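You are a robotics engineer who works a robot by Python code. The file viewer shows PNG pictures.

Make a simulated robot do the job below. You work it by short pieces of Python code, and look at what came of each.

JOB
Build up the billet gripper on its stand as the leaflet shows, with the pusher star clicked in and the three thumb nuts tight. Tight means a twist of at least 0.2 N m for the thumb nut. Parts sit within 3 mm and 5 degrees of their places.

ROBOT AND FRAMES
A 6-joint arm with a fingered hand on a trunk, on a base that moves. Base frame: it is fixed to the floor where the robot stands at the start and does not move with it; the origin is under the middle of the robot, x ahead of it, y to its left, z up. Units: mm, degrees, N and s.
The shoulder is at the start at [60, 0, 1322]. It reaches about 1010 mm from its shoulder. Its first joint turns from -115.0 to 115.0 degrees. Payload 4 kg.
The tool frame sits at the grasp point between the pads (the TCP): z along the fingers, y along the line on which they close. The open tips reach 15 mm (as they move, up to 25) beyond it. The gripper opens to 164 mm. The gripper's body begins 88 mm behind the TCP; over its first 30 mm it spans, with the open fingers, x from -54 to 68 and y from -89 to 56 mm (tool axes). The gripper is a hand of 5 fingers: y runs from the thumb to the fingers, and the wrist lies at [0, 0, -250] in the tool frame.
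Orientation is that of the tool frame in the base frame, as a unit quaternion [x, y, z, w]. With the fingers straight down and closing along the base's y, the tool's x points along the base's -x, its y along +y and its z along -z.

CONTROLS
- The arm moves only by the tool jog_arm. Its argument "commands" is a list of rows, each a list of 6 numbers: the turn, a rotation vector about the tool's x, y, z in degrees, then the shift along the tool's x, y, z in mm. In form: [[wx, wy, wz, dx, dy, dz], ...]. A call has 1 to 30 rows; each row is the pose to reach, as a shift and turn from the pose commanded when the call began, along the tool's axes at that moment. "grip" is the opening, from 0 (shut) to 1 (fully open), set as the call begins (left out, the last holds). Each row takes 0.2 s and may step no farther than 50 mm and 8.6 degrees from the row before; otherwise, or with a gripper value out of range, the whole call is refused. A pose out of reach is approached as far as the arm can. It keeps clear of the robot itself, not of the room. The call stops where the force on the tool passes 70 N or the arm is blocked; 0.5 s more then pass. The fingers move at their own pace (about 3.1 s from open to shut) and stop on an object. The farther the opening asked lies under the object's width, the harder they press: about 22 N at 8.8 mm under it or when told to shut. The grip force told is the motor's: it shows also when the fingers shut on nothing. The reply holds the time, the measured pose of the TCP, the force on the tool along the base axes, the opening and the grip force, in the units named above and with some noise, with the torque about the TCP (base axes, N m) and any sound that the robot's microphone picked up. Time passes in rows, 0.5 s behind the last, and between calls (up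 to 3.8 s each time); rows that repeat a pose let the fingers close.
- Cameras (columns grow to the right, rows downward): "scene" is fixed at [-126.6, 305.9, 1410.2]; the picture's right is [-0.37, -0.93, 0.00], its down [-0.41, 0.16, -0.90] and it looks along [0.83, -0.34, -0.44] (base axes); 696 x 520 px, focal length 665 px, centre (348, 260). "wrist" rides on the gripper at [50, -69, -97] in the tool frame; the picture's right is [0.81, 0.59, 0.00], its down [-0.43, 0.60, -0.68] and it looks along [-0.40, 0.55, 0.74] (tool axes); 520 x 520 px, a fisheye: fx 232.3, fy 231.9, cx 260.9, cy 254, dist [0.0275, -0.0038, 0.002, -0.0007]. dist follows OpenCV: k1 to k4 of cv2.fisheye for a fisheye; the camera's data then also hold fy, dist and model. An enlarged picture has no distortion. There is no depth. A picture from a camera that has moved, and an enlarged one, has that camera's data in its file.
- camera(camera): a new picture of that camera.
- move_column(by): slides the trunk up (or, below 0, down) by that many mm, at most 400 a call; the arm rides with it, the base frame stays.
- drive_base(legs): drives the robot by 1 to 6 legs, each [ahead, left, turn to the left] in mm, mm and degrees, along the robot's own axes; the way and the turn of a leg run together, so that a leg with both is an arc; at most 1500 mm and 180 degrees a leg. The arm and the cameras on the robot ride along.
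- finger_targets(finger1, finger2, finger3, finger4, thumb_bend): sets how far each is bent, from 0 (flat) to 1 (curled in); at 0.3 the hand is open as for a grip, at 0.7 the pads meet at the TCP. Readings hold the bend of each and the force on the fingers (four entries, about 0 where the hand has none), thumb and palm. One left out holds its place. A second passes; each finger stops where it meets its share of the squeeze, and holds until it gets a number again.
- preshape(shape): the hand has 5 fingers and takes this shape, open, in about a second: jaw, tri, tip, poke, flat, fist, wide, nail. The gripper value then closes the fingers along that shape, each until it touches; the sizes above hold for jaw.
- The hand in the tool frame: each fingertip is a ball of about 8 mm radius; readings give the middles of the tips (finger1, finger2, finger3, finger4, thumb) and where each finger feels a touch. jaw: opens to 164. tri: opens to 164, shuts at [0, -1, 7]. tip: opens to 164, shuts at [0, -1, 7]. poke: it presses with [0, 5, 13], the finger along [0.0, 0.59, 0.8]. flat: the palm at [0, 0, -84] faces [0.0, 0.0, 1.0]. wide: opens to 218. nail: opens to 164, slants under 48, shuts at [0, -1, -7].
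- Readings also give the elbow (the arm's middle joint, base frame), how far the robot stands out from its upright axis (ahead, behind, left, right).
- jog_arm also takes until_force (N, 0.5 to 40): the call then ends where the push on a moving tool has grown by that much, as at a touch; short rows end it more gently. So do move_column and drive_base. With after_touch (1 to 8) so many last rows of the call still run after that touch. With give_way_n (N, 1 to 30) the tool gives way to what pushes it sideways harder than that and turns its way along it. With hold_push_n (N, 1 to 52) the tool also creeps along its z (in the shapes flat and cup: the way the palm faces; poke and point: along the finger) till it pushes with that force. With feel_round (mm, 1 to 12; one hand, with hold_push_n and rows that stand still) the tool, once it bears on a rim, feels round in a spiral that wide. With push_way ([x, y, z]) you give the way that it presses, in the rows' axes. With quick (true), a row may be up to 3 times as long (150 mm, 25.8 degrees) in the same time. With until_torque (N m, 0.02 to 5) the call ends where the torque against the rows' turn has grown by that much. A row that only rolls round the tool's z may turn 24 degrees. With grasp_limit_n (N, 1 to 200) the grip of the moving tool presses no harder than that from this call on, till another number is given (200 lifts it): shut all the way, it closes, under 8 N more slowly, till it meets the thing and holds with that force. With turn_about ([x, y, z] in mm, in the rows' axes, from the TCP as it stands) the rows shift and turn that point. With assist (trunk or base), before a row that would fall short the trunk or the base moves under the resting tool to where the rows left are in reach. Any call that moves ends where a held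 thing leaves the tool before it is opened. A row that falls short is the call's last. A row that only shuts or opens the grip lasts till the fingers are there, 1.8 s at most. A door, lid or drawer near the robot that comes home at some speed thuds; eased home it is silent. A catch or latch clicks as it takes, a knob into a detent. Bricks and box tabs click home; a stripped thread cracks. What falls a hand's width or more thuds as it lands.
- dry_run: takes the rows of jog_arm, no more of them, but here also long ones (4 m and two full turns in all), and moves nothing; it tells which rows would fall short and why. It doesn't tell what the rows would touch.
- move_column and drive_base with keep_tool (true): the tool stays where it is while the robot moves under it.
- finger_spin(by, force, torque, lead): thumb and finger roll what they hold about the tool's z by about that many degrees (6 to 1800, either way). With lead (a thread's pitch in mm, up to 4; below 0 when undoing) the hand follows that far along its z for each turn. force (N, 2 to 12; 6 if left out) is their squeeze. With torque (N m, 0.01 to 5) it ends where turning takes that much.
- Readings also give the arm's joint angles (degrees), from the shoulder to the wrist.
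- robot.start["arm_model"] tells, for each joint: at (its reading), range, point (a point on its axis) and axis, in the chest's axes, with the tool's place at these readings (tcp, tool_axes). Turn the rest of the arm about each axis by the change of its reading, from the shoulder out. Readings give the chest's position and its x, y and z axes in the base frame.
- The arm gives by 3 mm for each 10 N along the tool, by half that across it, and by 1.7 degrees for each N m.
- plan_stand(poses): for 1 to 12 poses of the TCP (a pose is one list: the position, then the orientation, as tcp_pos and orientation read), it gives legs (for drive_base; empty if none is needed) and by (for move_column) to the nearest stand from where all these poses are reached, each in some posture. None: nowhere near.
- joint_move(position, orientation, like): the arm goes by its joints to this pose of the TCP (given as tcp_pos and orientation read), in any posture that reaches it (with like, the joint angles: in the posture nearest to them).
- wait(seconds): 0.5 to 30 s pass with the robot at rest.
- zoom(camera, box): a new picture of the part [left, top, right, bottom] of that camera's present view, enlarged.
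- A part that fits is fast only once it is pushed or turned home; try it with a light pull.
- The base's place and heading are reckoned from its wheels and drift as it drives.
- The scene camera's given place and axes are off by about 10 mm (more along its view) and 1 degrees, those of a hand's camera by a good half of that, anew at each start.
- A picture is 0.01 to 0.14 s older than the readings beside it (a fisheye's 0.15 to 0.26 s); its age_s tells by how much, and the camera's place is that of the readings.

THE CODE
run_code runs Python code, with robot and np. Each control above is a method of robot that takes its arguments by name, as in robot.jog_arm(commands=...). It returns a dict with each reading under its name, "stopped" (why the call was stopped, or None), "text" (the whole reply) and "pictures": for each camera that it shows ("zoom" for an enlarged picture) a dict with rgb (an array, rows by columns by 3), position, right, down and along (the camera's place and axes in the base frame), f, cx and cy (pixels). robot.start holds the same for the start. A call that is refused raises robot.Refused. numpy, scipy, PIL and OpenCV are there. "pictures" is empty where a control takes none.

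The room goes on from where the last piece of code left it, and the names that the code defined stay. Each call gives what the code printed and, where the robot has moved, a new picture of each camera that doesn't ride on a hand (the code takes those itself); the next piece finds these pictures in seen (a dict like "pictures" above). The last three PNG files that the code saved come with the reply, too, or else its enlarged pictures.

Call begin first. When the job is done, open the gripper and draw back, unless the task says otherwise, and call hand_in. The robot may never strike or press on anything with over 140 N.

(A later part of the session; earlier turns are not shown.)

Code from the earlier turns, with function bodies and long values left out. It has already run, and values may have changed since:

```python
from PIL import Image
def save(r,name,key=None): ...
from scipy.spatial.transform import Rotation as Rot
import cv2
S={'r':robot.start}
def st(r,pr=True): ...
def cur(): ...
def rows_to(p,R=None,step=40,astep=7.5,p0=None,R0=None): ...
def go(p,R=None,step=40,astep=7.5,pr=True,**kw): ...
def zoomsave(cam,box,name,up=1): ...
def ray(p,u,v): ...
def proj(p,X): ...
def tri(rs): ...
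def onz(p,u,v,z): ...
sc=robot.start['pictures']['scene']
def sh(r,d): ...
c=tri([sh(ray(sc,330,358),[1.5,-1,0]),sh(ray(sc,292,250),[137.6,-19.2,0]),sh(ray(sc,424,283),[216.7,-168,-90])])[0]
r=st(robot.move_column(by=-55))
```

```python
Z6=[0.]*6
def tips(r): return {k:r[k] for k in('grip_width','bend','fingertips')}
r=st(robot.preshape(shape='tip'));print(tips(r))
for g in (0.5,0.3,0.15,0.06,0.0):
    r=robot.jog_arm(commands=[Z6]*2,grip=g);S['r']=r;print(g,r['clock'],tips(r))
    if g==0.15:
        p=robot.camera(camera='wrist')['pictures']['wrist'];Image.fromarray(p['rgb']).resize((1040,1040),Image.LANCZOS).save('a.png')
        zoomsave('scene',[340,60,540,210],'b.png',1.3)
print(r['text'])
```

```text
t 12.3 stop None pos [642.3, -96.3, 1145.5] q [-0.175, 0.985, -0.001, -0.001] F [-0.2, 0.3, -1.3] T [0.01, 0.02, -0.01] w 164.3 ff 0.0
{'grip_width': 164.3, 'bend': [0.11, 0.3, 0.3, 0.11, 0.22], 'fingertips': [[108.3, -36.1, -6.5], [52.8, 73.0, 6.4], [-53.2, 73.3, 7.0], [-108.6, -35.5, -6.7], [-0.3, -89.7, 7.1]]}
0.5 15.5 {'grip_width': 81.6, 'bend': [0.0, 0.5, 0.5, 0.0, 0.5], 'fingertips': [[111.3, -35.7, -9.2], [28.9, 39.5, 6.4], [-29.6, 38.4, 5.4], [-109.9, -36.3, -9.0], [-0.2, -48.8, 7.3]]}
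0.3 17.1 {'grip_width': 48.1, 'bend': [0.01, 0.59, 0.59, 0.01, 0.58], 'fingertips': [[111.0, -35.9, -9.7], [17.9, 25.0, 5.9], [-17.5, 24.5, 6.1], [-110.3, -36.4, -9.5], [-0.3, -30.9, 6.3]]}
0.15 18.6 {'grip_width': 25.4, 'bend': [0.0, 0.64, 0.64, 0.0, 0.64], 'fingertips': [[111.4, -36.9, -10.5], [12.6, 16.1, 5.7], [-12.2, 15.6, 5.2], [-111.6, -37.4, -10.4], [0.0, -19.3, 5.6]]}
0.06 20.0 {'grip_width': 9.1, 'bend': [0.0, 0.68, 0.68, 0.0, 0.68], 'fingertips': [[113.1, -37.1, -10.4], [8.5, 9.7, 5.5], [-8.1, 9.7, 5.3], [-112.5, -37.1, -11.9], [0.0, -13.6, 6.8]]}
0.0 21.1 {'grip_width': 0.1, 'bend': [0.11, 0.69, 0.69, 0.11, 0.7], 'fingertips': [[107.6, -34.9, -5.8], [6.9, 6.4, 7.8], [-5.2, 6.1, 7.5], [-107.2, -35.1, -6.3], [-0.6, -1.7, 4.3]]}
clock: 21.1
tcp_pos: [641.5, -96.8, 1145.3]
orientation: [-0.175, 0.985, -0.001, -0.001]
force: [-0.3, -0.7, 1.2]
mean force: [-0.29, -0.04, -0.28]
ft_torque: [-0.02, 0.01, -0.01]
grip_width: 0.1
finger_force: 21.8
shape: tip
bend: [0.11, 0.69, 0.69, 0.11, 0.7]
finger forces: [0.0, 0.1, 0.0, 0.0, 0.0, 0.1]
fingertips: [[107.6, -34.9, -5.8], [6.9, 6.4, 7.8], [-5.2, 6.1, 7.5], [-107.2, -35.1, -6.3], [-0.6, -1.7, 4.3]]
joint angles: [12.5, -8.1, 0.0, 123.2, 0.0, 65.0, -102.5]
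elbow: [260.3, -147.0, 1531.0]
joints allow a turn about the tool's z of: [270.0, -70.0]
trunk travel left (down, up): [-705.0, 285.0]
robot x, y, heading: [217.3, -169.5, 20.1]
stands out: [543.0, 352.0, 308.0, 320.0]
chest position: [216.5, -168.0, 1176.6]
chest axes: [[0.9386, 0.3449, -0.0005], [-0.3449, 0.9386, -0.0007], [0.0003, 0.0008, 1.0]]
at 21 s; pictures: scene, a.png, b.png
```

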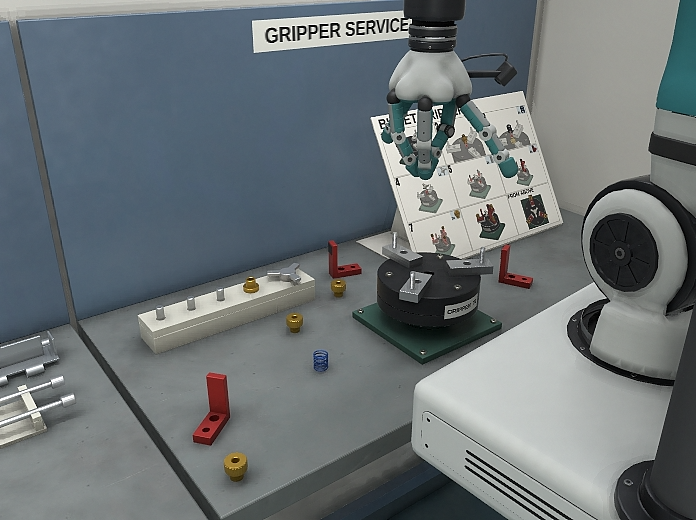

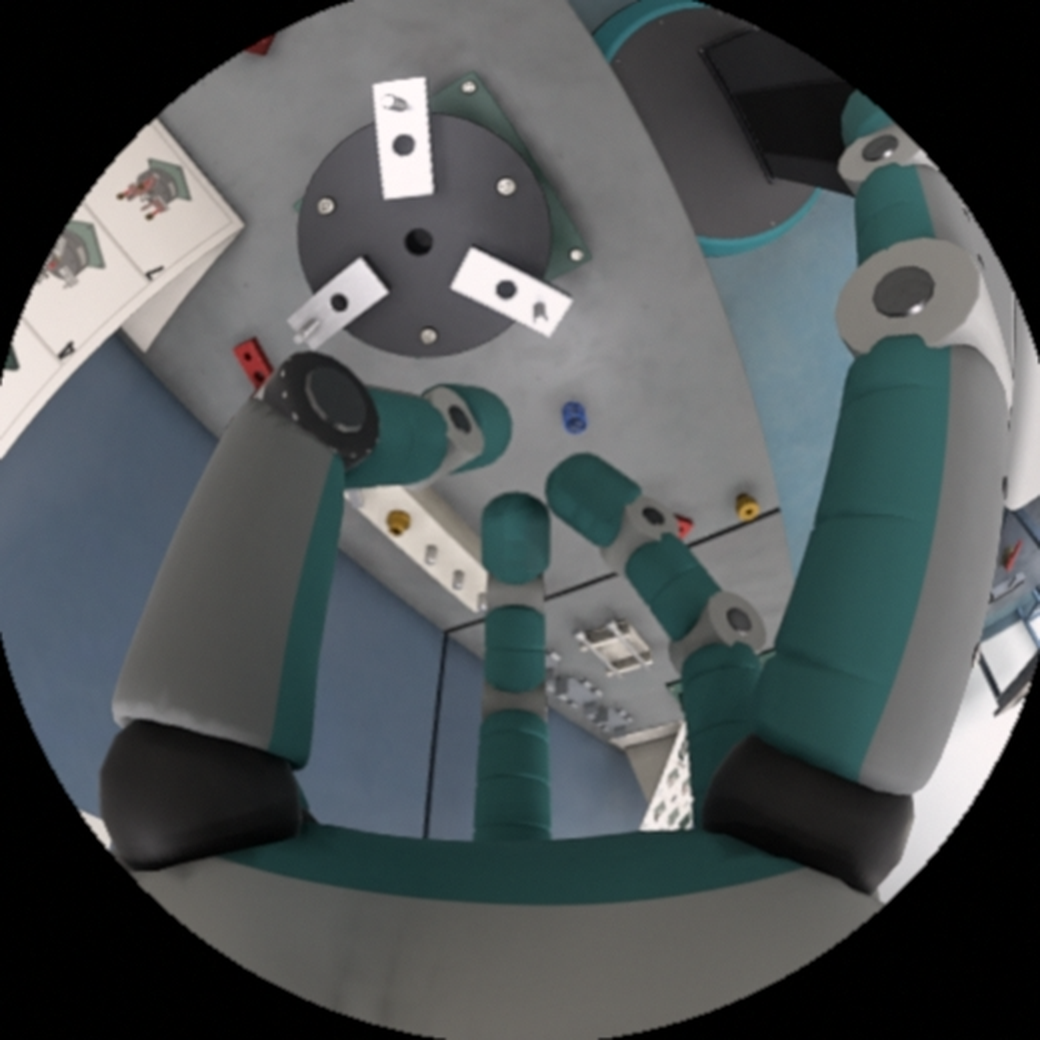

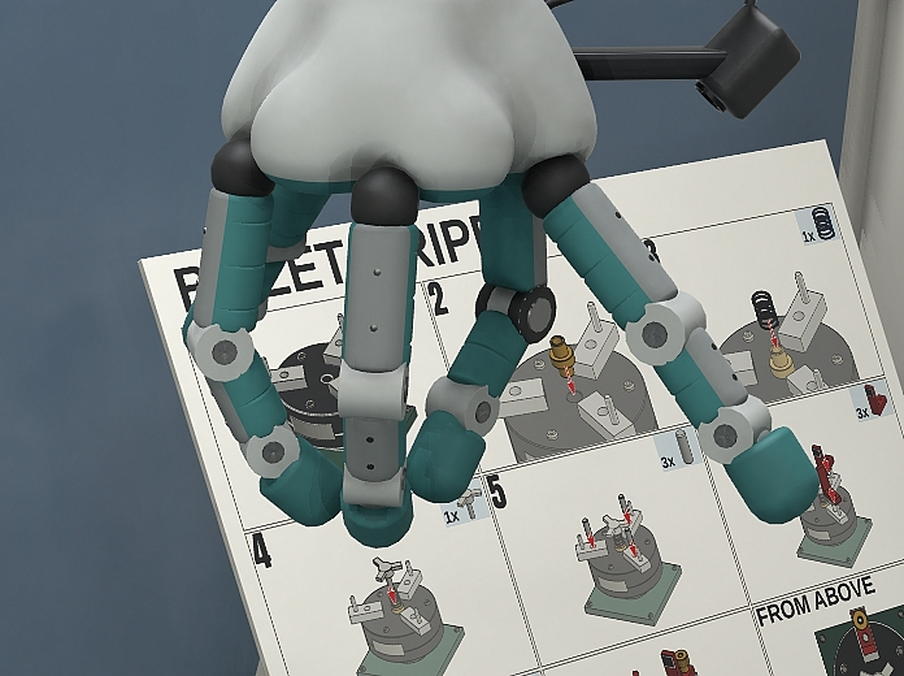

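```python
r=robot.jog_arm(commands=[Z6]*2,grip=0.5);S['r']=r
r=robot.zoom(camera='wrist',box=[130,30,300,200])
print(r.keys());print(r['text'])
p=r['pictures']['zoom'];print({k:v for k,v in p.items() if k!='rgb'},p['rgb'].shape)
Image.fromarray(p['rgb']).resize((1040,1040),Image.LANCZOS).save('a.png')
r=robot.zoom(camera='wrist',box=[166,77,253,164])
p=r['pictures']['zoom'];print({k:v for k,v in p.items() if k!='rgb'},p['rgb'].shape)
Image.fromarray(p['rgb']).resize((1040,1040),Image.LANCZOS).save('b.png')
P=[];
for i in range(12):
    r=robot.wait(seconds=0.5);P.append(r['tcp_pos']+r['orientation'])
print(np.mean(P,0),np.std(P,0))
P=[]
for i in range(6):
    p=robot.camera(camera='wrist')['pictures']['wrist'];P.append(np.r_[p['position'],p['along'],p['right']])
print(np.round(P,4))
```

```text
dict_keys(['stopped', 'text', '1.59 times; it has an f, cx and cy of its own', 'pictures'])
1.59 times; it has an f, cx and cy of its own
{'position': array([ 619.4, -178.9, 1242.9]), 'right': array([-0.9623,  0.272 ,  0.0017]), 'down': array([0.2017, 0.7093, 0.6754]), 'along': array([ 0.1825,  0.6503, -0.7375]), 'f': 370.3, 'cx': 392.1, 'cy': 608.3, 'age_s': 0.168} (520, 520, 3)
{'position': array([ 619.4, -178.9, 1242.9]), 'right': array([-0.9623,  0.272 ,  0.0017]), 'down': array([0.2017, 0.7093, 0.6754]), 'along': array([ 0.1825,  0.6503, -0.7375]), 'f': 871.3, 'cx': 509.5, 'cy': 874.7, 'age_s': 0.168} (520, 520, 3)
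[ 6.4150e+02 -9.6800e+01  1.1453e+03 -1.7500e-01  9.8500e-01 -1.0000e-03
 -1.0000e-03] [0.00000000e+00 2.84217094e-14 2.27373675e-13 2.77555756e-17
 1.11022302e-16 2.16840434e-19 2.16840434e-19]
[[ 6.1940e+02 -1.7890e+02  1.2429e+03  1.8250e-01  6.5030e-01 -7.3750e-01
  -9.6230e-01  2.7200e-01  1.7000e-03]
 [ 6.1940e+02 -1.7890e+02  1.2429e+03  1.8250e-01  6.5030e-01 -7.3750e-01
  -9.6230e-01  2.7200e-01  1.7000e-03]
 [ 6.1940e+02 -1.7890e+02  1.2429e+03  1.8250e-01  6.5030e-01 -7.3750e-01
  -9.6230e-01  2.7200e-01  1.7000e-03]
 [ 6.1940e+02 -1.7890e+02  1.2429e+03  1.8250e-01  6.5030e-01 -7.3750e-01
  -9.6230e-01  2.7200e-01  1.7000e-03]
 [ 6.1940e+02 -1.7890e+02  1.2429e+03  1.8250e-01  6.5030e-01 -7.3750e-01
  -9.6230e-01  2.7200e-01  1.7000e-03]
 [ 6.1940e+02 -1.7890e+02  1.2429e+03  1.8250e-01  6.5030e-01 -7.3750e-01
  -9.6230e-01  2.7200e-01  1.7000e-03]]
at 29 s; pictures: scene, a.png, b.png
```

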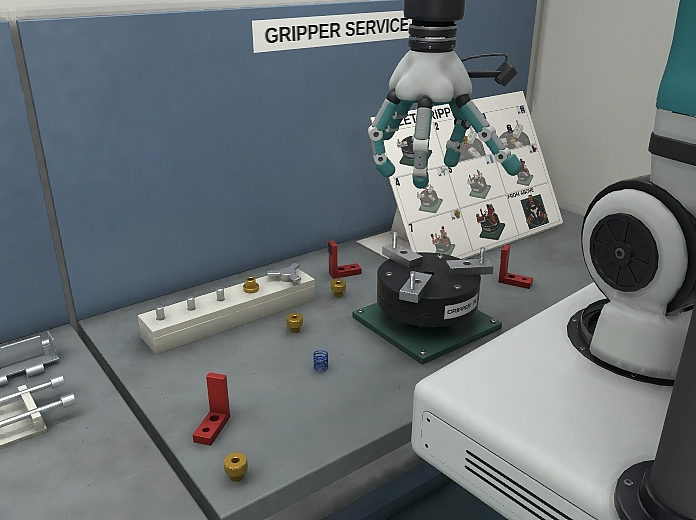

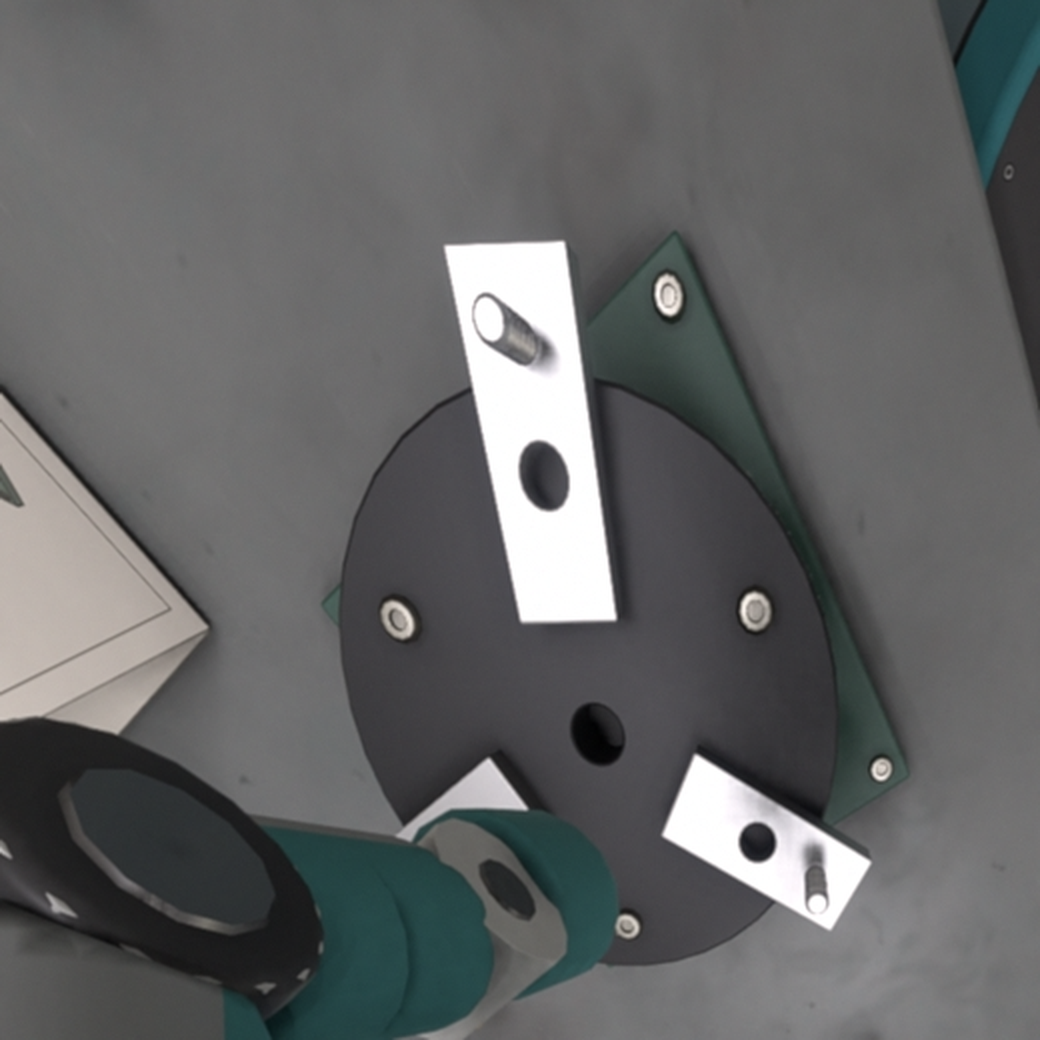

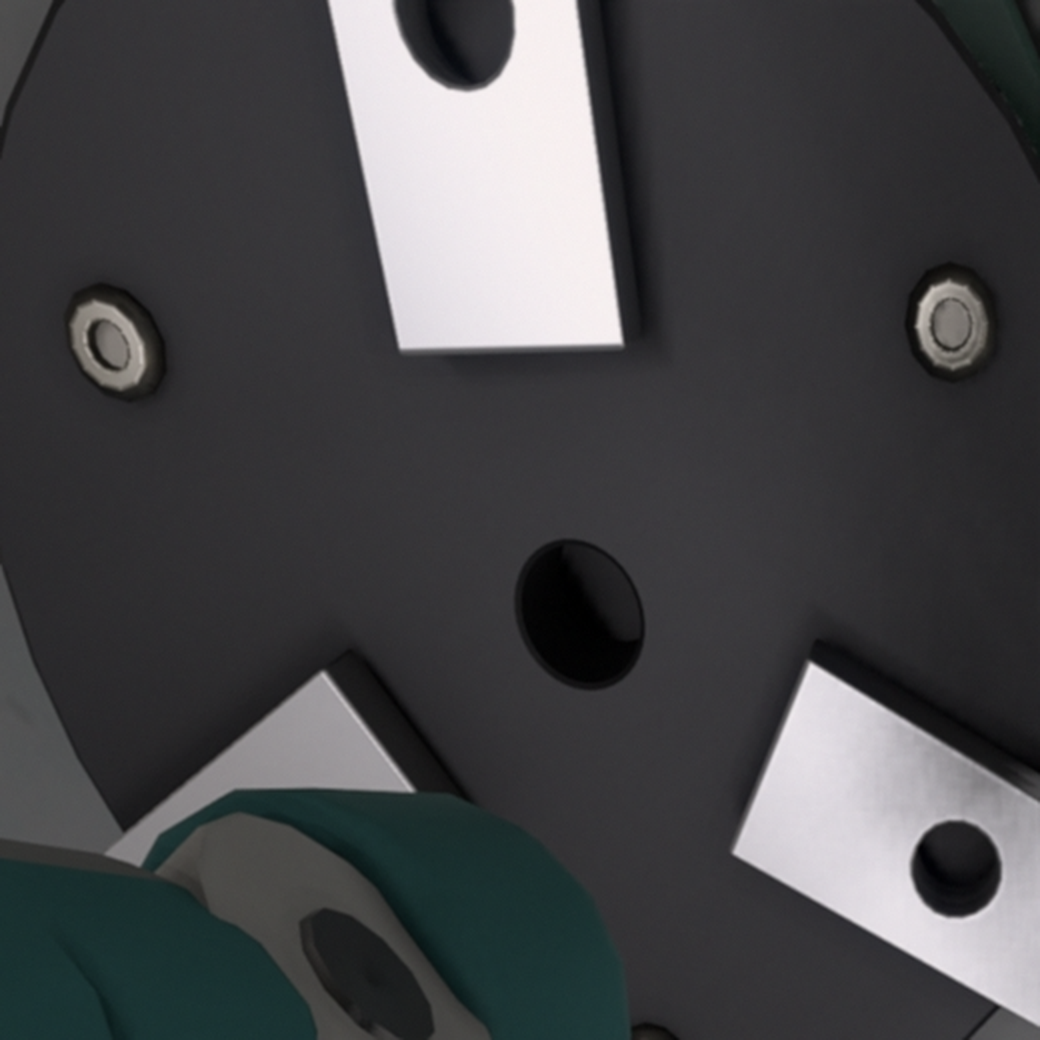

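```python
R0=Rot.from_quat([0,1,0,0])
def RY(yaw): return Rot.from_euler('z',yaw,degrees=True)*R0
def yaw_of(R):
    y=R.apply([0,1,0]); return np.degrees(np.arctan2(-y[0],y[1]))
def wz(X,half=45,cam='wrist',corr=None):
    base=robot.camera(camera=cam)['pictures'][cam]
    u,v=proj(base if corr is None else corr(base),X)
    hx=half; hy=half if cam=='wrist' else half*520/696
    H,W=base['rgb'].shape[:2]
    u=min(max(u,hx),W-hx);v=min(max(v,hy),H-hy)
    p=robot.zoom(camera=cam,box=[int(round(u-hx)),int(round(v-hy)),int(round(u+hx)),int(round(v+hy))])['pictures']['zoom']
    p['cam']=cam;p['tcp']=S['r']['tcp_pos'];p['q']=S['r']['orientation']
    return p,base
C=np.array([688,-154,950.])
cal=[]
robot.jog_arm(commands=[Z6]*2,grip=1.0)
for yaw,z,k in [(20,1100,1.0),(70,1090,0.9),(-30,1090,1.0),(-80,1090,0.9),(-130,1100,0.6),(-180,1110,0.4),(-230,1110,0.4)]:
    R=RY(yaw);h=z-955
    p=C-R.apply([-0.54*h*k,0.74*h*k,0]);p[2]=z
    if p[0]>720: print('lim',p);p[0]=720
    r=go(p,R);st(robot.wait(seconds=0.5),False)
    a,b=wz(C,half=85);cal.append((a,b))
def sheet(ims,name,cols=3,size=None):
    ims=[np.asarray(Image.fromarray(i).resize(size,Image.LANCZOS)) if size else i for i in ims]
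    h=max(i.shape[0] for i in ims);w_=max(i.shape[1] for i in ims);rows=(len(ims)+cols-1)//cols
    o=np.zeros((rows*h,cols*w_,3),np.uint8)
    for k,i in enumerate(ims): o[k//cols*h:k//cols*h+i.shape[0],k%cols*w_:k%cols*w_+i.shape[1]]=i
    Image.fromarray(o).save(name)
sheet([a['rgb'] for a,b in cal],'a.png',4,(400,400))
sheet([b['rgb'] for a,b in cal],'b.png',4,(400,400))
```

```text
t 32.8 stop None pos [652.1, -281.9, 1100.9] q [-0.175, 0.985, -0.001, -0.001] F [0.9, -0.1, -0.3] T [0.0, 0.0, 0.03] w 163.5 ff 0.1
lim [ 750.04782193 -246.40426394 1090.        ]
t 35.7 stop None pos [720.4, -246.4, 1092.2] q [-0.572, 0.821, 0.0, -0.001] F [-1.1, -0.9, 0.1] T [-0.02, 0.0, 0.02] w 163.5 ff 0.1
t 39.9 stop None pos [576.3, -204.7, 1089.5] q [0.256, 0.967, 0.004, 0.002] F [-0.6, 0.4, -0.2] T [0.0, -0.01, -0.01] w 163.5 ff 0.0
t 42.2 stop None pos [586.6, -104.4, 1088.9] q [0.646, 0.763, -0.003, 0.0] F [-0.1, 0.3, -0.2] T [-0.02, -0.03, -0.03] w 163.5 ff 0.1
t 44.7 stop None pos [671.1, -76.7, 1100.0] q [0.906, 0.423, -0.004, 0.001] F [-0.1, 0.0, -0.1] T [-0.05, -0.05, -0.01] w 163.5 ff 0.1
lim [ 721.48 -108.12 1110.  ]
t 47.7 stop None pos [718.3, -106.9, 1110.6] q [1.0, 0.001, 0.001, 0.002] F [0.3, 0.0, -1.2] T [-0.01, 0.0, 0.02] w 163.5 ff 0.0
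lim [ 744.66664822 -150.15607242 1110.        ]
t 50.1 stop None pos [719.4, -151.5, 1107.9] q [0.905, -0.425, -0.001, -0.002] F [-1.0, -0.4, 0.5] T [0.02, 0.02, 0.0] w 163.5 ff 0.1
at 51 s; pictures: scene, a.png, b.png
```

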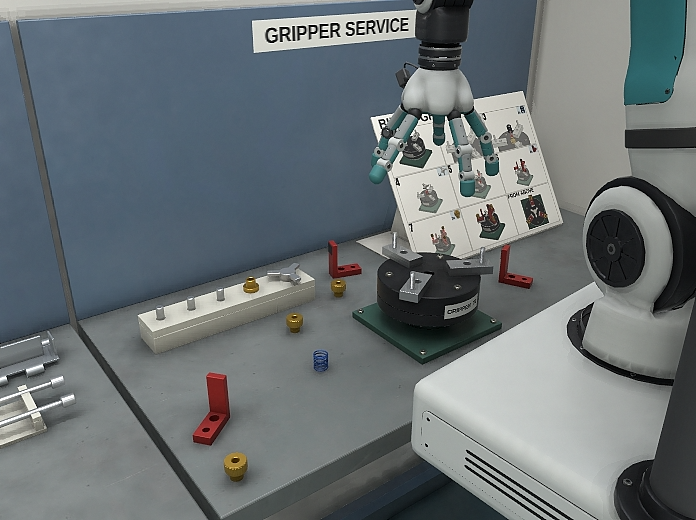

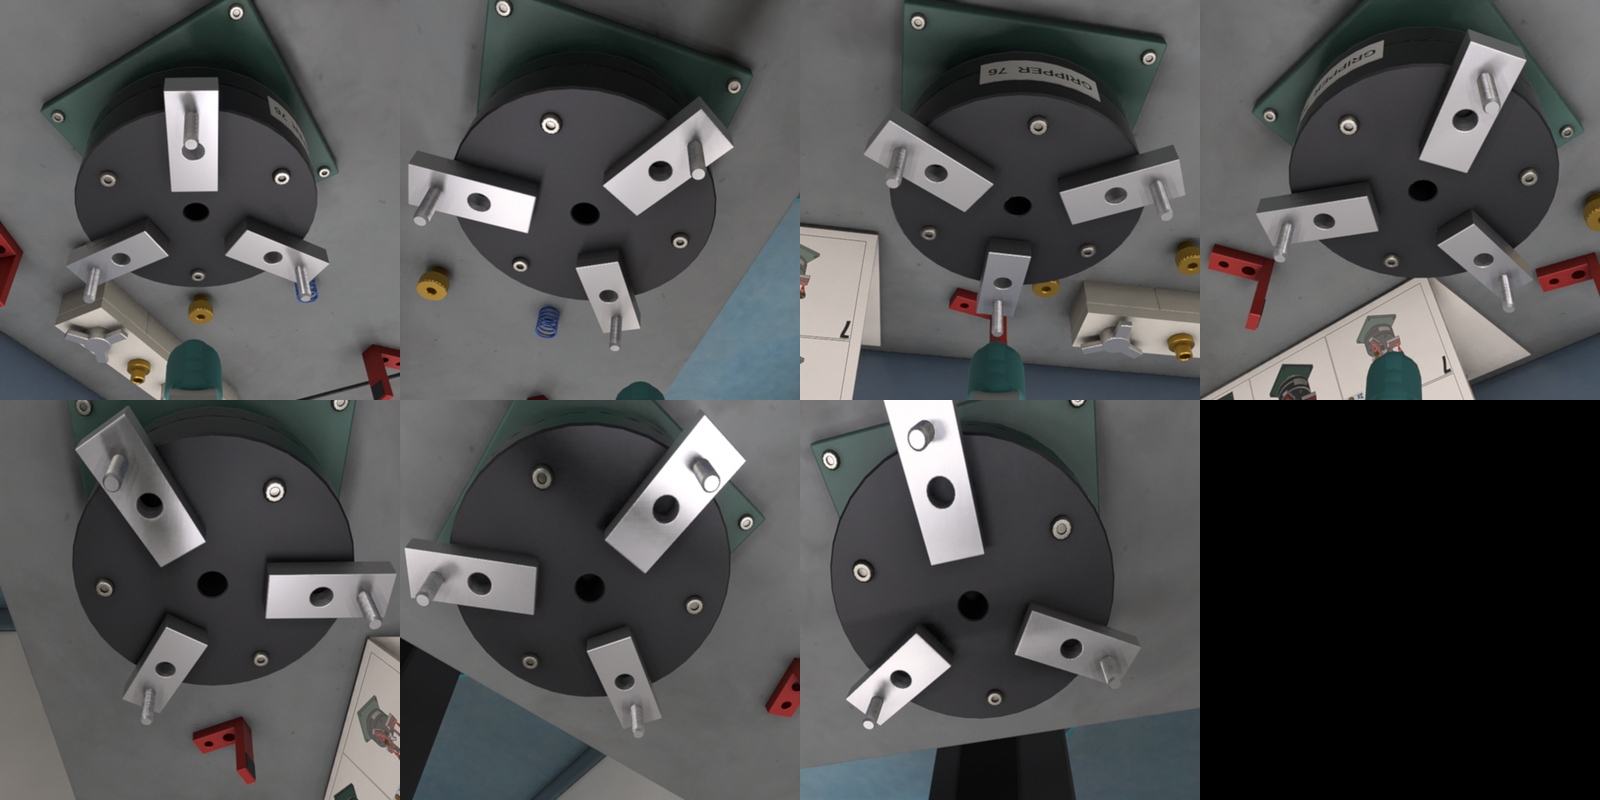

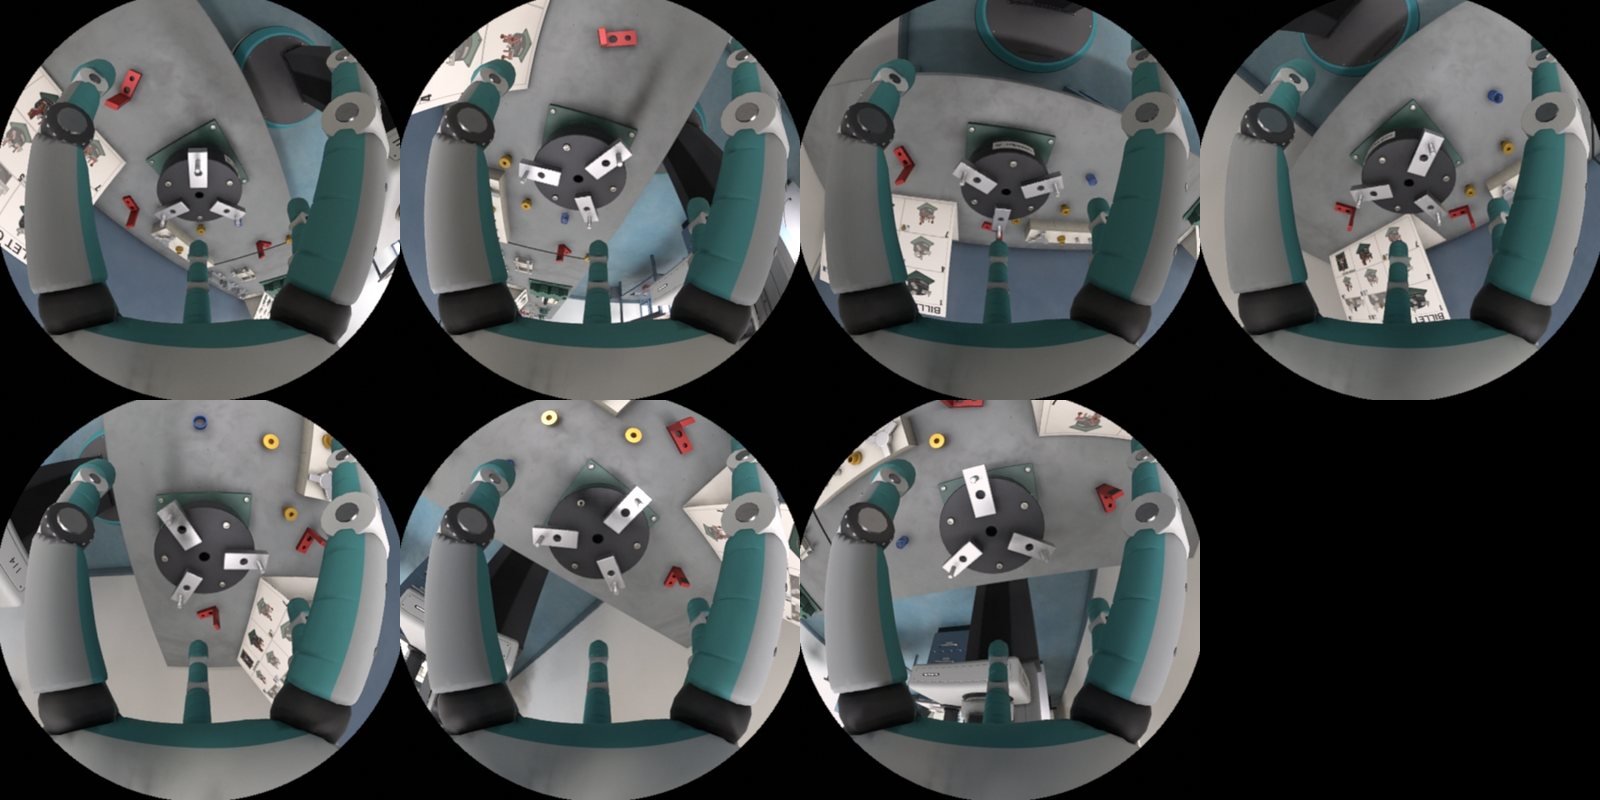

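```python
CAMT=np.array([50,-69,-97.]);ALT=np.array([-0.3993,0.548,0.7351])
def look_pose(X,R,dist):
    return np.array(X,float)-R.apply(CAMT+ALT*dist)
ax=np.array([0.8082,0.5888,0])
poses=[]
for yaw,tilt,dist in [(-180,25,270),(-120,25,250),(-60,20,250),(-60,-15,320),(0,25,250),(-30,0,250)]:
    R=RY(yaw)*Rot.from_rotvec(ax*tilt,degrees=True)
    p=look_pose(C,R,dist)
    tp=np.array([[111,-36,-10],[53,73,7],[-53,73,7],[-111,-36,-10],[0,-90,7]])
    W=R.apply(tp)+p
    print(yaw,tilt,p.round(),R.apply(ALT).round(2),'minz',W[:,2].min().round(),'maxx',W[:,0].max().round(),(R.apply(CAMT)+p).round())
    poses.append((p,R))
```

```text
-180 25 [ 715. -117. 1083.] [-0.18 -0.25 -0.95] minz 1039.0 maxx 818.0 [ 736.  -88. 1207.]
-120 25 [ 672. -118. 1064.] [ 0.12 -0.28 -0.95] minz 1020.0 maxx 760.0 [ 657.  -85. 1188.]
-60 20 [ 639. -149. 1060.] [ 0.38 -0.04 -0.92] minz 1023.0 maxx 721.0 [ 592. -144. 1181.]
-60 -15 [ 526. -137. 1049.] [ 0.84 -0.09 -0.53] minz 1024.0 maxx 614.0 [ 419. -125. 1121.]
0 25 [ 664. -186. 1064.] [ 0.18  0.25 -0.95] minz 1020.0 maxx 776.0 [ 643. -215. 1188.]
-30 0 [ 611. -188. 1037.] [ 0.62  0.27 -0.74] minz 1030.0 maxx 693.0 [ 533. -223. 1134.]
at 51 s; pictures: none, as the robot has not moved
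```

```python
for i in (0,1,2,5,4):
    p,R=poses[i]
    r=go(p,R);st(robot.wait(seconds=0.5),False)
    a,b=wz(C,half=100);cal.append((a,b))
go([650,-170,1100],RY(0))
sheet([a['rgb'] for a,b in cal[7:]],'a.png',3)
```

```text
t 52.6 stop None pos [715.8, -116.8, 1084.5] q [0.976, 0.003, 0.126, -0.176] F [-0.6, -0.1, -1.0] T [-0.03, 0.01, -0.06] w 163.5 ff 0.0
t 55.0 stop None pos [672.4, -119.2, 1064.0] q [0.845, 0.489, 0.026, -0.216] F [0.7, -0.1, 0.5] T [0.01, 0.0, -0.03] w 163.5 ff 0.1
t 57.7 stop None pos [638.9, -147.3, 1060.4] q [0.491, 0.853, -0.073, -0.16] F [-0.8, 0.1, -0.4] T [0.01, 0.02, -0.02] w 163.5 ff 0.0
t 60.3 stop None pos [609.6, -187.5, 1037.4] q [0.259, 0.966, 0.0, 0.002] F [1.0, -0.4, -0.7] T [-0.01, 0.03, -0.02] w 163.5 ff 0.1
t 62.4 stop None pos [666.4, -186.1, 1065.6] q [0.002, 0.976, -0.175, -0.132] F [-0.1, 1.0, -1.4] T [0.02, 0.0, 0.0] w 163.5 ff 0.2
t 64.1 stop None pos [648.2, -171.2, 1101.6] q [-0.001, 1.0, 0.001, 0.004] F [0.5, 0.0, -0.6] T [-0.01, 0.0, -0.01] w 163.5 ff 0.0
at 64 s; pictures: scene, a.png
```

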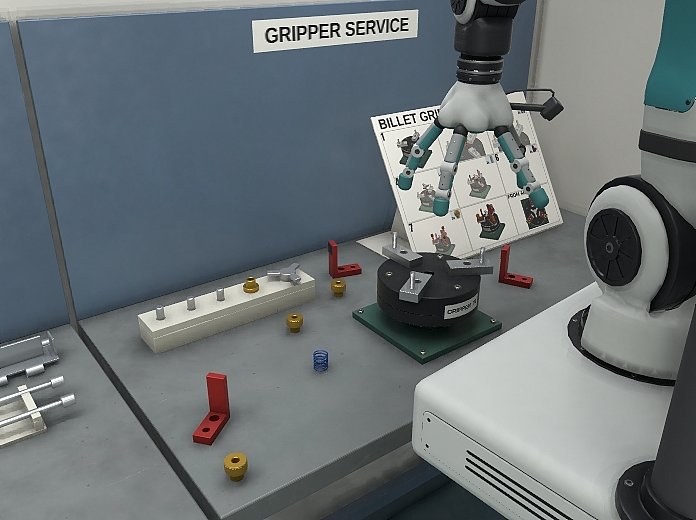

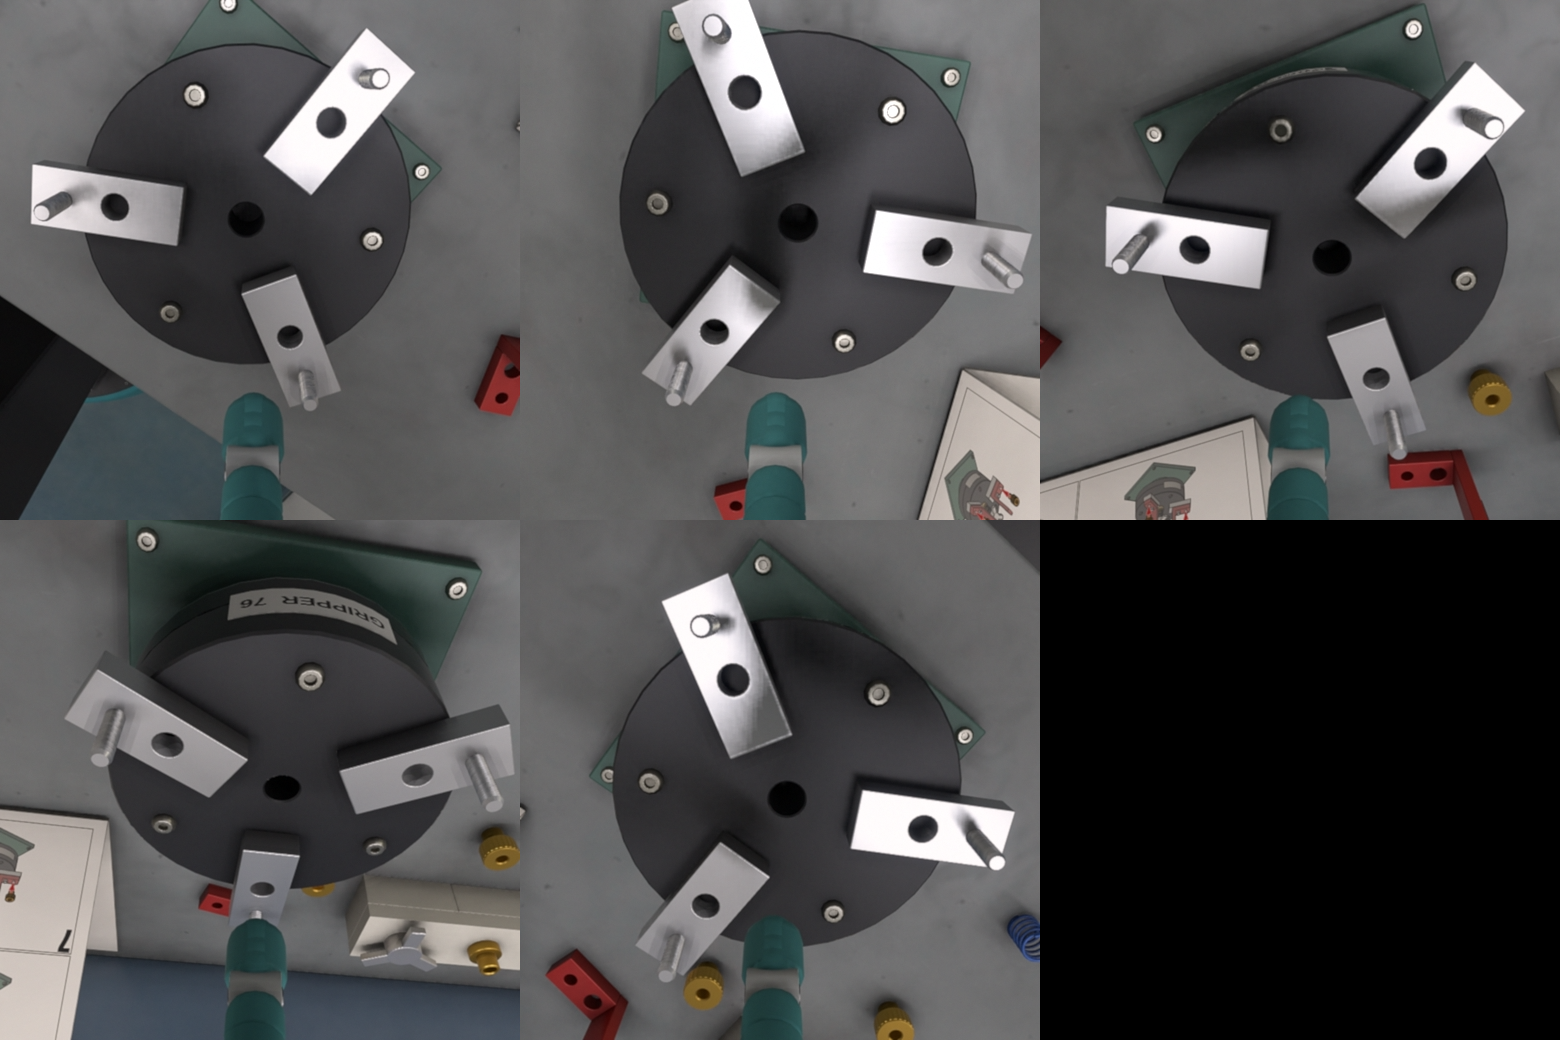

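```python
from scipy.optimize import least_squares
from scipy import ndimage as ndi
def projN(p,X):
    X=np.asarray(X,float)-p['position']
    c=np.stack([X@p['right'],X@p['down'],X@p['along']],-1)
    if p.get('model')=='fisheye':
        rr=np.hypot(c[...,0],c[...,1])+1e-9; th=np.arctan2(rr,c[...,2]); k=p['dist']
        td=th*(1+k[0]*th**2+k[1]*th**4+k[2]*th**6+k[3]*th**8)
        return np.stack([p['cx']+p['f']*td*c[...,0]/rr,p['cy']+p['fy']*td*c[...,1]/rr],-1)
    return np.stack([p['cx']+p['f']*c[...,0]/c[...,2],p['cy']+p.get('fy',p['f'])*c[...,1]/c[...,2]],-1)
PIXOFF=0.5
def samp(p,X,img=None):
    uv=projN(p,X)-PIXOFF
    img=p['rgb'].astype(float).mean(2) if img is None else img
    return ndi.map_coordinates(img,[uv[...,1],uv[...,0]],order=1,mode='nearest')
def ortho(p,c,half=30,res=0.15):
    g=np.arange(-half,half,res)
    # image right = -y, image down = -x
    X=np.stack([c[0]-g[:,None]+0*g[None,:],c[1]-g[None,:]+0*g[:,None],np.full((len(g),len(g)),c[2])],-1)
    uv=(projN(p,X)-PIXOFF).astype(np.float32)
    return cv2.remap(p['rgb'],uv[...,0],uv[...,1],cv2.INTER_CUBIC)
def circ(p,c,r,sign=1,search=5,img=None,band=1.2,fixr=False,angs=None):
    img=np.log(p['rgb'].astype(float).mean(2)+25) if img is None else img
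    c=np.array(c,float);an=np.radians(np.arange(0,360,6) if angs is None else angs);U=np.stack([np.cos(an),np.sin(an),0*an],-1)
    if search>0:
        g=np.arange(-search,search+.01,0.4);D=np.stack(list(np.meshgrid(g,g))+[np.zeros((len(g),len(g)))],-1).reshape(-1,3)
        d=samp(p,c+D[:,None]+U*(r+0.7),img)-samp(p,c+D[:,None]+U*(r-0.7),img)
        d=np.abs(d) if sign==0 else sign*d
        s=np.sqrt(np.clip(d,0,None)).mean(1);c=c+D[s.argmax()]
    rr=r
    for it in range(2):
        t=np.arange(rr-band,rr+band,0.05)
        v=samp(p,c+U[:,None]*t[None,:,None],img);gv=ndi.gaussian_filter1d(v,4,axis=1,order=1,mode='nearest')
        gv=np.abs(gv) if sign==0 else sign*gv
        k=gv.argmax(1);E=(c+U*t[k][:,None])[:,:2]
        f=least_squares(lambda x:np.linalg.norm(E-x[:2],axis=1)-(r if fixr else x[2]),[c[0],c[1],rr],loss='cauchy',f_scale=0.12)
        c[:2]=f.x[:2];rr=r if fixr else f.x[2]
    return c,rr,float(np.median(np.abs(f.fun)))
a7,a10,a11=cal[7][0],cal[10][0],cal[11][0]
F={}
for n,u7,u10,u11 in [('O',(246,218),(282,267),(267,278)),('A',(331,122),(262,368),(185,385)),('B',(115,207),(417,254),(403,308)),('C',(289,336),(167,225),(213,159))]:
    X,e=tri([ray(a7,*u7),ray(a10,*u10),ray(a11,*u11)]);F[n]=X;print(n,X.round(1),np.round(e,1))
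obs=[]
ims=[]
for i,(a,b) in enumerate(cal):
    row=[]
    for n,rr in (('O',7.8),('A',6.3),('B',6.3),('C',6.3)):
        c,r_,e=circ(a,F[n],rr,search=9,img=None if n=='O' else a['rgb'].astype(float).mean(2))
        row.append((n,(c-F[n])[:2].round(1),round(r_,2),round(e,2)));obs.append((i,n,projN(a,c),e))
        ims.append(ortho(a,c,12,0.2))
    print(i,*row)
sheet(ims,'a.png',12)
```

```text
O [ 694.4 -137.9  937.8] [3.8 2.7 3.2]
A [ 756.8 -121.3  953.1] [3.9 2.4 3. ]
B [648.7 -92.6 954.4] [3.4 2.6 3.1]
C [ 677.7 -200.4  954.7] [4.6 2.9 3.5]
0 ('O', array([1. , 2.2]), np.float64(8.42), 0.17) ('A', array([-0.1,  2. ]), np.float64(6.55), 0.13) ('B', array([1.5, 0.6]), np.float64(6.64), 0.09) ('C', array([1.5, 2.4]), np.float64(6.84), 0.08)
1 ('O', array([0.8, 2.8]), np.float64(8.58), 0.09) ('A', array([-0. ,  3.6]), np.float64(6.87), 0.05) ('B', array([1.6, 1.2]), np.float64(6.65), 0.07) ('C', array([1.8, 3.2]), np.float64(6.75), 0.03)
2 ('O', array([1.7, 0.3]), np.float64(8.48), 0.14) ('A', array([0.7, 0.3]), np.float64(6.5), 0.16) ('B', array([ 1.8, -0.5]), np.float64(6.72), 0.05) ('C', array([1.4, 0.6]), np.float64(6.65), 0.08)
3 ('O', array([-0.9, -2.5]), np.float64(8.56), 0.1) ('A', array([-1.6, -2.3]), np.float64(6.65), 0.1) ('B', array([-0.8, -2.9]), np.float64(6.74), 0.05) ('C', array([-1.5, -0.8]), np.float64(6.61), 0.07)
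4 ('O', array([-2.1, -0.6]), np.float64(8.41), 0.13) ('A', array([-3.1, -1.2]), np.float64(6.77), 0.07) ('B', array([-2.2, -1.1]), np.float64(6.62), 0.09) ('C', array([-2.2,  1.5]), np.float64(6.56), 0.08)
5 ('O', array([-0.6,  2. ]), np.float64(8.77), 0.07) ('A', array([-1.6,  2. ]), np.float64(6.87), 0.03) ('B', array([0.2, 1.8]), np.float64(6.7), 0.05) ('C', array([0.4, 3.7]), np.float64(6.57), 0.06)
6 ('O', array([2.1, 0.4]), np.float64(8.69), 0.07) ('A', array([0.9, 0.8]), np.float64(6.95), 0.03) ('B', array([ 2.7, -0.2]), np.float64(6.8), 0.04) ('C', array([2.7, 1.3]), np.float64(6.66), 0.04)
7 ('O', array([-1.8,  1.3]), np.float64(8.17), 0.51) ('A', array([-1.7,  3.2]), np.float64(7.02), 0.04) ('B', array([-1.3,  3.2]), np.float64(6.83), 0.04) ('C', array([-0.9,  3.9]), np.float64(6.64), 0.05)
8 ('O', array([-2.8,  0.7]), np.float64(8.43), 0.3) ('A', array([-3.6,  0.5]), np.float64(6.89), 0.04) ('B', array([-4.2,  0.9]), np.float64(7.0), 0.04) ('C', array([-4. ,  1.1]), np.float64(6.82), 0.07)
9 ('O', array([-0.9,  0.1]), np.float64(8.07), 0.37) ('A', array([-0.6, -1. ]), np.float64(6.79), 0.06) ('B', array([-1.7, -0.9]), np.float64(7.03), 0.05) ('C', array([-1.5, -1.5]), np.float64(6.96), 0.06)
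10 ('O', array([4. , 0.3]), np.float64(8.67), 0.07) ('A', array([4.6, 0.7]), np.float64(6.67), 0.08) ('B', array([3.4, 0.6]), np.float64(6.84), 0.06) ('C', array([ 3.5, -0.4]), np.float64(6.78), 0.06)
11 ('O', array([-1.1, -3.3]), np.float64(8.61), 0.15) ('A', array([-0.6, -2.5]), np.float64(6.75), 0.05) ('B', array([-1. , -2.7]), np.float64(6.97), 0.04) ('C', array([-0.6, -2.9]), np.float64(7.0), 0.03)
at 64 s; pictures: a.png
```

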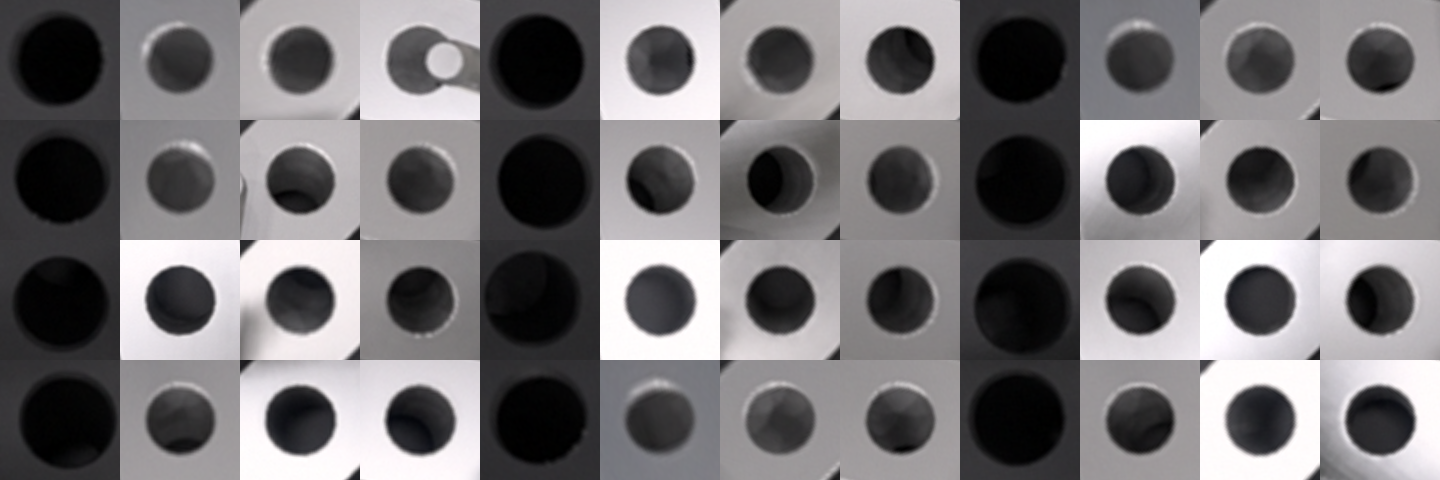

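```python
def applyc(p,x):
    M=np.stack([p['right'],p['down'],p['along']],1).astype(float)
    M=Rot.from_matrix(M).as_matrix()
    q=dict(p);q['position']=np.array(p['position'])+M@x[:3]
    M2=M@Rot.from_rotvec(x[3:6],degrees=True).as_matrix()
    q['right'],q['down'],q['along']=M2.T
    if len(x)>6: q['f']=p['f']*(1+x[6]/100); 
    return q
def world_pert(p,y,piv):
    Rw=Rot.from_rotvec(y[3:],degrees=True);q=dict(p)
    q['position']=Rw.apply(p['position']-piv)+piv+y[:3]
    for k in('right','down','along'): q[k]=Rw.apply(p[k])
    return q
names=['O','A','B','C']
def fun(x,pp,sp=0.5,sa=0.15):
    pts={n:x[6+3*k:9+3*k] for k,n in enumerate(names)}
    cams=[applyc(a,x[:6]) for a,b in cal]
    ex=[]
    if pp:
        Y=x[18:].reshape(-1,6)
        cams=[world_pert(c,y,np.array(c['tcp'])) for c,y in zip(cams,Y)]
        ex=list((Y/[sp,sp,sp,sa,sa,sa]).ravel())
    res=[(projN(cams[i],pts[n])-uv)/(0.4 if n!='O' else 1.2) for i,n,uv,e in obs]
    return np.r_[np.ravel(res),ex,x[:3]/6,x[3:6]/0.6]
x0=np.r_[np.zeros(6),np.ravel([F[n] for n in names])]
f=least_squares(fun,x0,args=(False,))
print(f.x[:6].round(2),f.x[6:].reshape(-1,3).round(2))
rs=f.fun[:2*len(obs)].reshape(len(cal),4,2)*0.4
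print(rs[:,1:].mean(1).round(2).T, 'px; 1px~0.42mm')
f2=least_squares(fun,np.r_[f.x,np.zeros(6*len(cal))],args=(True,))
print(f2.x[:6].round(2),f2.x[6:18].reshape(-1,3).round(2))
print(f2.x[18:].reshape(-1,6).round(2))
print(np.std(f2.fun[:2*len(obs)]))
cov=np.linalg.inv(f2.jac.T@f2.jac);print(np.sqrt(np.diag(cov))[:18].round(2))
```

```text
[ 2.18  2.05  7.65 -0.74 -0.09 -0.8 ] [[ 692.85 -138.74  950.98]
 [ 750.47 -122.31  965.66]
 [ 649.46  -96.99  965.42]
 [ 678.03 -197.07  965.53]]
[[-0.15  0.89 -1.24  0.65  0.09 -0.12 -0.94  0.04  1.19 -1.06  0.34  0.6 ]
 [-0.26 -1.04  0.08  1.87 -0.97  0.6  -0.09  0.84 -0.52 -1.35 -0.35  1.07]] px; 1px~0.42mm
[ 2.16  2.99  6.85 -0.47 -0.11 -0.39] [[ 693.19 -138.74  949.98]
 [ 751.2  -122.63  964.74]
 [ 649.86  -96.46  964.73]
 [ 677.89 -197.3   964.72]]
[[ 0.06 -0.15  0.08 -0.02 -0.01 -0.01]
 [-0.07 -0.32 -0.06 -0.09  0.06 -0.09]
 [ 0.21 -0.26  0.02 -0.06 -0.04 -0.05]
 [ 0.56 -0.    0.25  0.02 -0.12 -0.01]
 [-0.07  0.42  0.2   0.01  0.01  0.02]
 [-0.32 -0.23 -0.12 -0.    0.04 -0.01]
 [-0.34  0.52 -0.45  0.09 -0.   -0.03]
 [ 0.08 -0.27  0.18 -0.05 -0.01  0.01]
 [ 0.37  0.38  0.27  0.05 -0.07  0.09]
 [-0.24 -0.28 -0.43 -0.05  0.08 -0.  ]
 [-0.3  -0.07 -0.15 -0.01  0.05  0.03]
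 [ 0.07  0.26  0.23  0.07 -0.02  0.03]]
0.4958212031041758
[0.84 0.67 1.47 0.11 0.2  0.25 0.3  0.29 0.95 0.48 0.47 0.9  0.4  0.41
 0.88 0.27 0.27 0.88]
at 64 s; pictures: none, as the robot has not moved
```

```python
import time
XM=f2.x[:6].copy()
PT={n:f2.x[6+3*k:9+3*k].copy() for k,n in enumerate(names)}
def cw(p): return applyc(p,XM)
go([660,-160,1040],RY(0))
t0=time.time()
cum=np.zeros(3);log=[]
for d in [(0,0,0),(1,0,0),(1,0,0),(1,0,0),(-1,0,0),(-1,0,0),(-1,0,0),(0,1,0),(0,1,0),(0,-2,0),(0,0,0),(0,0,10),(0,0,-10),(20,0,0),(-20,0,0)]:
    r=robot.jog_arm(commands=[[0,0,0,*map(float,d)]]*2);S['r']=r;cum+=RY(0).apply(d)
    a,b=wz(PT['B'],half=44,corr=cw)
    c,rr,e=circ(cw(a),PT['B'],6.5,search=3,img=a['rgb'].astype(float).mean(2))
    meas=np.array(r['tcp_pos'])
    true=meas[:2]-(c-PT['B'])[:2]
    print(d,'meas-cmd',(meas-cum-[660,-160,1040]).round(2),'true-cmd',(true-cum[:2]-[660,-160]).round(2),r['orientation'],round(rr,2))
print(time.time()-t0)
```

```text
t 65.5 stop None pos [660.3, -159.4, 1040.2] q [0.0, 1.0, -0.001, -0.001] F [0.5, -0.1, 0.0] T [-0.01, 0.0, 0.01] w 163.5 ff 0.0
(0, 0, 0) meas-cmd [0.4 0.6 0.3] true-cmd [1.04 0.01] [0.0, 1.0, -0.001, -0.001] 6.63
(1, 0, 0) meas-cmd [0.8 0.1 0.7] true-cmd [ 1.12 -0.82] [0.0, 1.0, -0.001, -0.001] 6.65
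(1, 0, 0) meas-cmd [1.1 0.  0.1] true-cmd [2.57 0.3 ] [0.0, 1.0, -0.001, -0.001] 6.54
(1, 0, 0) meas-cmd [ 1.7 -0.1  0.3] true-cmd [2.82 0.37] [0.0, 1.0, -0.001, -0.001] 6.57
(-1, 0, 0) meas-cmd [ 1.2 -0.2 -0.5] true-cmd [0.62 0.28] [0.0, 1.0, -0.001, -0.001] 6.62
(-1, 0, 0) meas-cmd [ 0.2 -0.2 -0.5] true-cmd [ 0.63 -0.72] [0.0, 1.0, -0.001, -0.001] 6.64
(-1, 0, 0) meas-cmd [1.  0.3 0.4] true-cmd [ 1.28 -0.52] [0.0, 1.0, -0.001, -0.001] 6.64
(0, 1, 0) meas-cmd [ 0.7 -0.2 -0.8] true-cmd [ 1.32 -0.93] [0.0, 1.0, -0.001, -0.001] 6.62
(0, 1, 0) meas-cmd [ 0.7  0.7 -0.3] true-cmd [2.13 1.65] [0.0, 1.0, -0.001, -0.001] 6.59
(0, -2, 0) meas-cmd [ 0.8  1.2 -0.1] true-cmd [0.73 0.38] [0.0, 1.0, -0.001, -0.001] 6.64
(0, 0, 0) meas-cmd [0.9 1.1 0.1] true-cmd [0.97 0.35] [0.0, 1.0, -0.001, -0.001] 6.63
(0, 0, 10) meas-cmd [ 0.4 -0.5  0.5] true-cmd [1.86 1.11] [0.0, 1.0, -0.001, -0.001] 6.58
(0, 0, -10) meas-cmd [ 0.3 -1.2  0.5] true-cmd [ 1.72 -0.89] [0.0, 1.0, -0.001, 0.0] 6.65
(20, 0, 0) meas-cmd [ 1.4 -0.3  1.1] true-cmd [1.98 1.45] [0.0, 1.0, -0.001, -0.001] 6.55
(-20, 0, 0) meas-cmd [-1.5  0.1  0.6] true-cmd [-1.22  1.08] [0.0, 1.0, -0.001, -0.001] 6.57
44.55402636528015
at 74 s; pictures: scene, 151_zoom.png, 154_zoom.png, 157_zoom.png
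```

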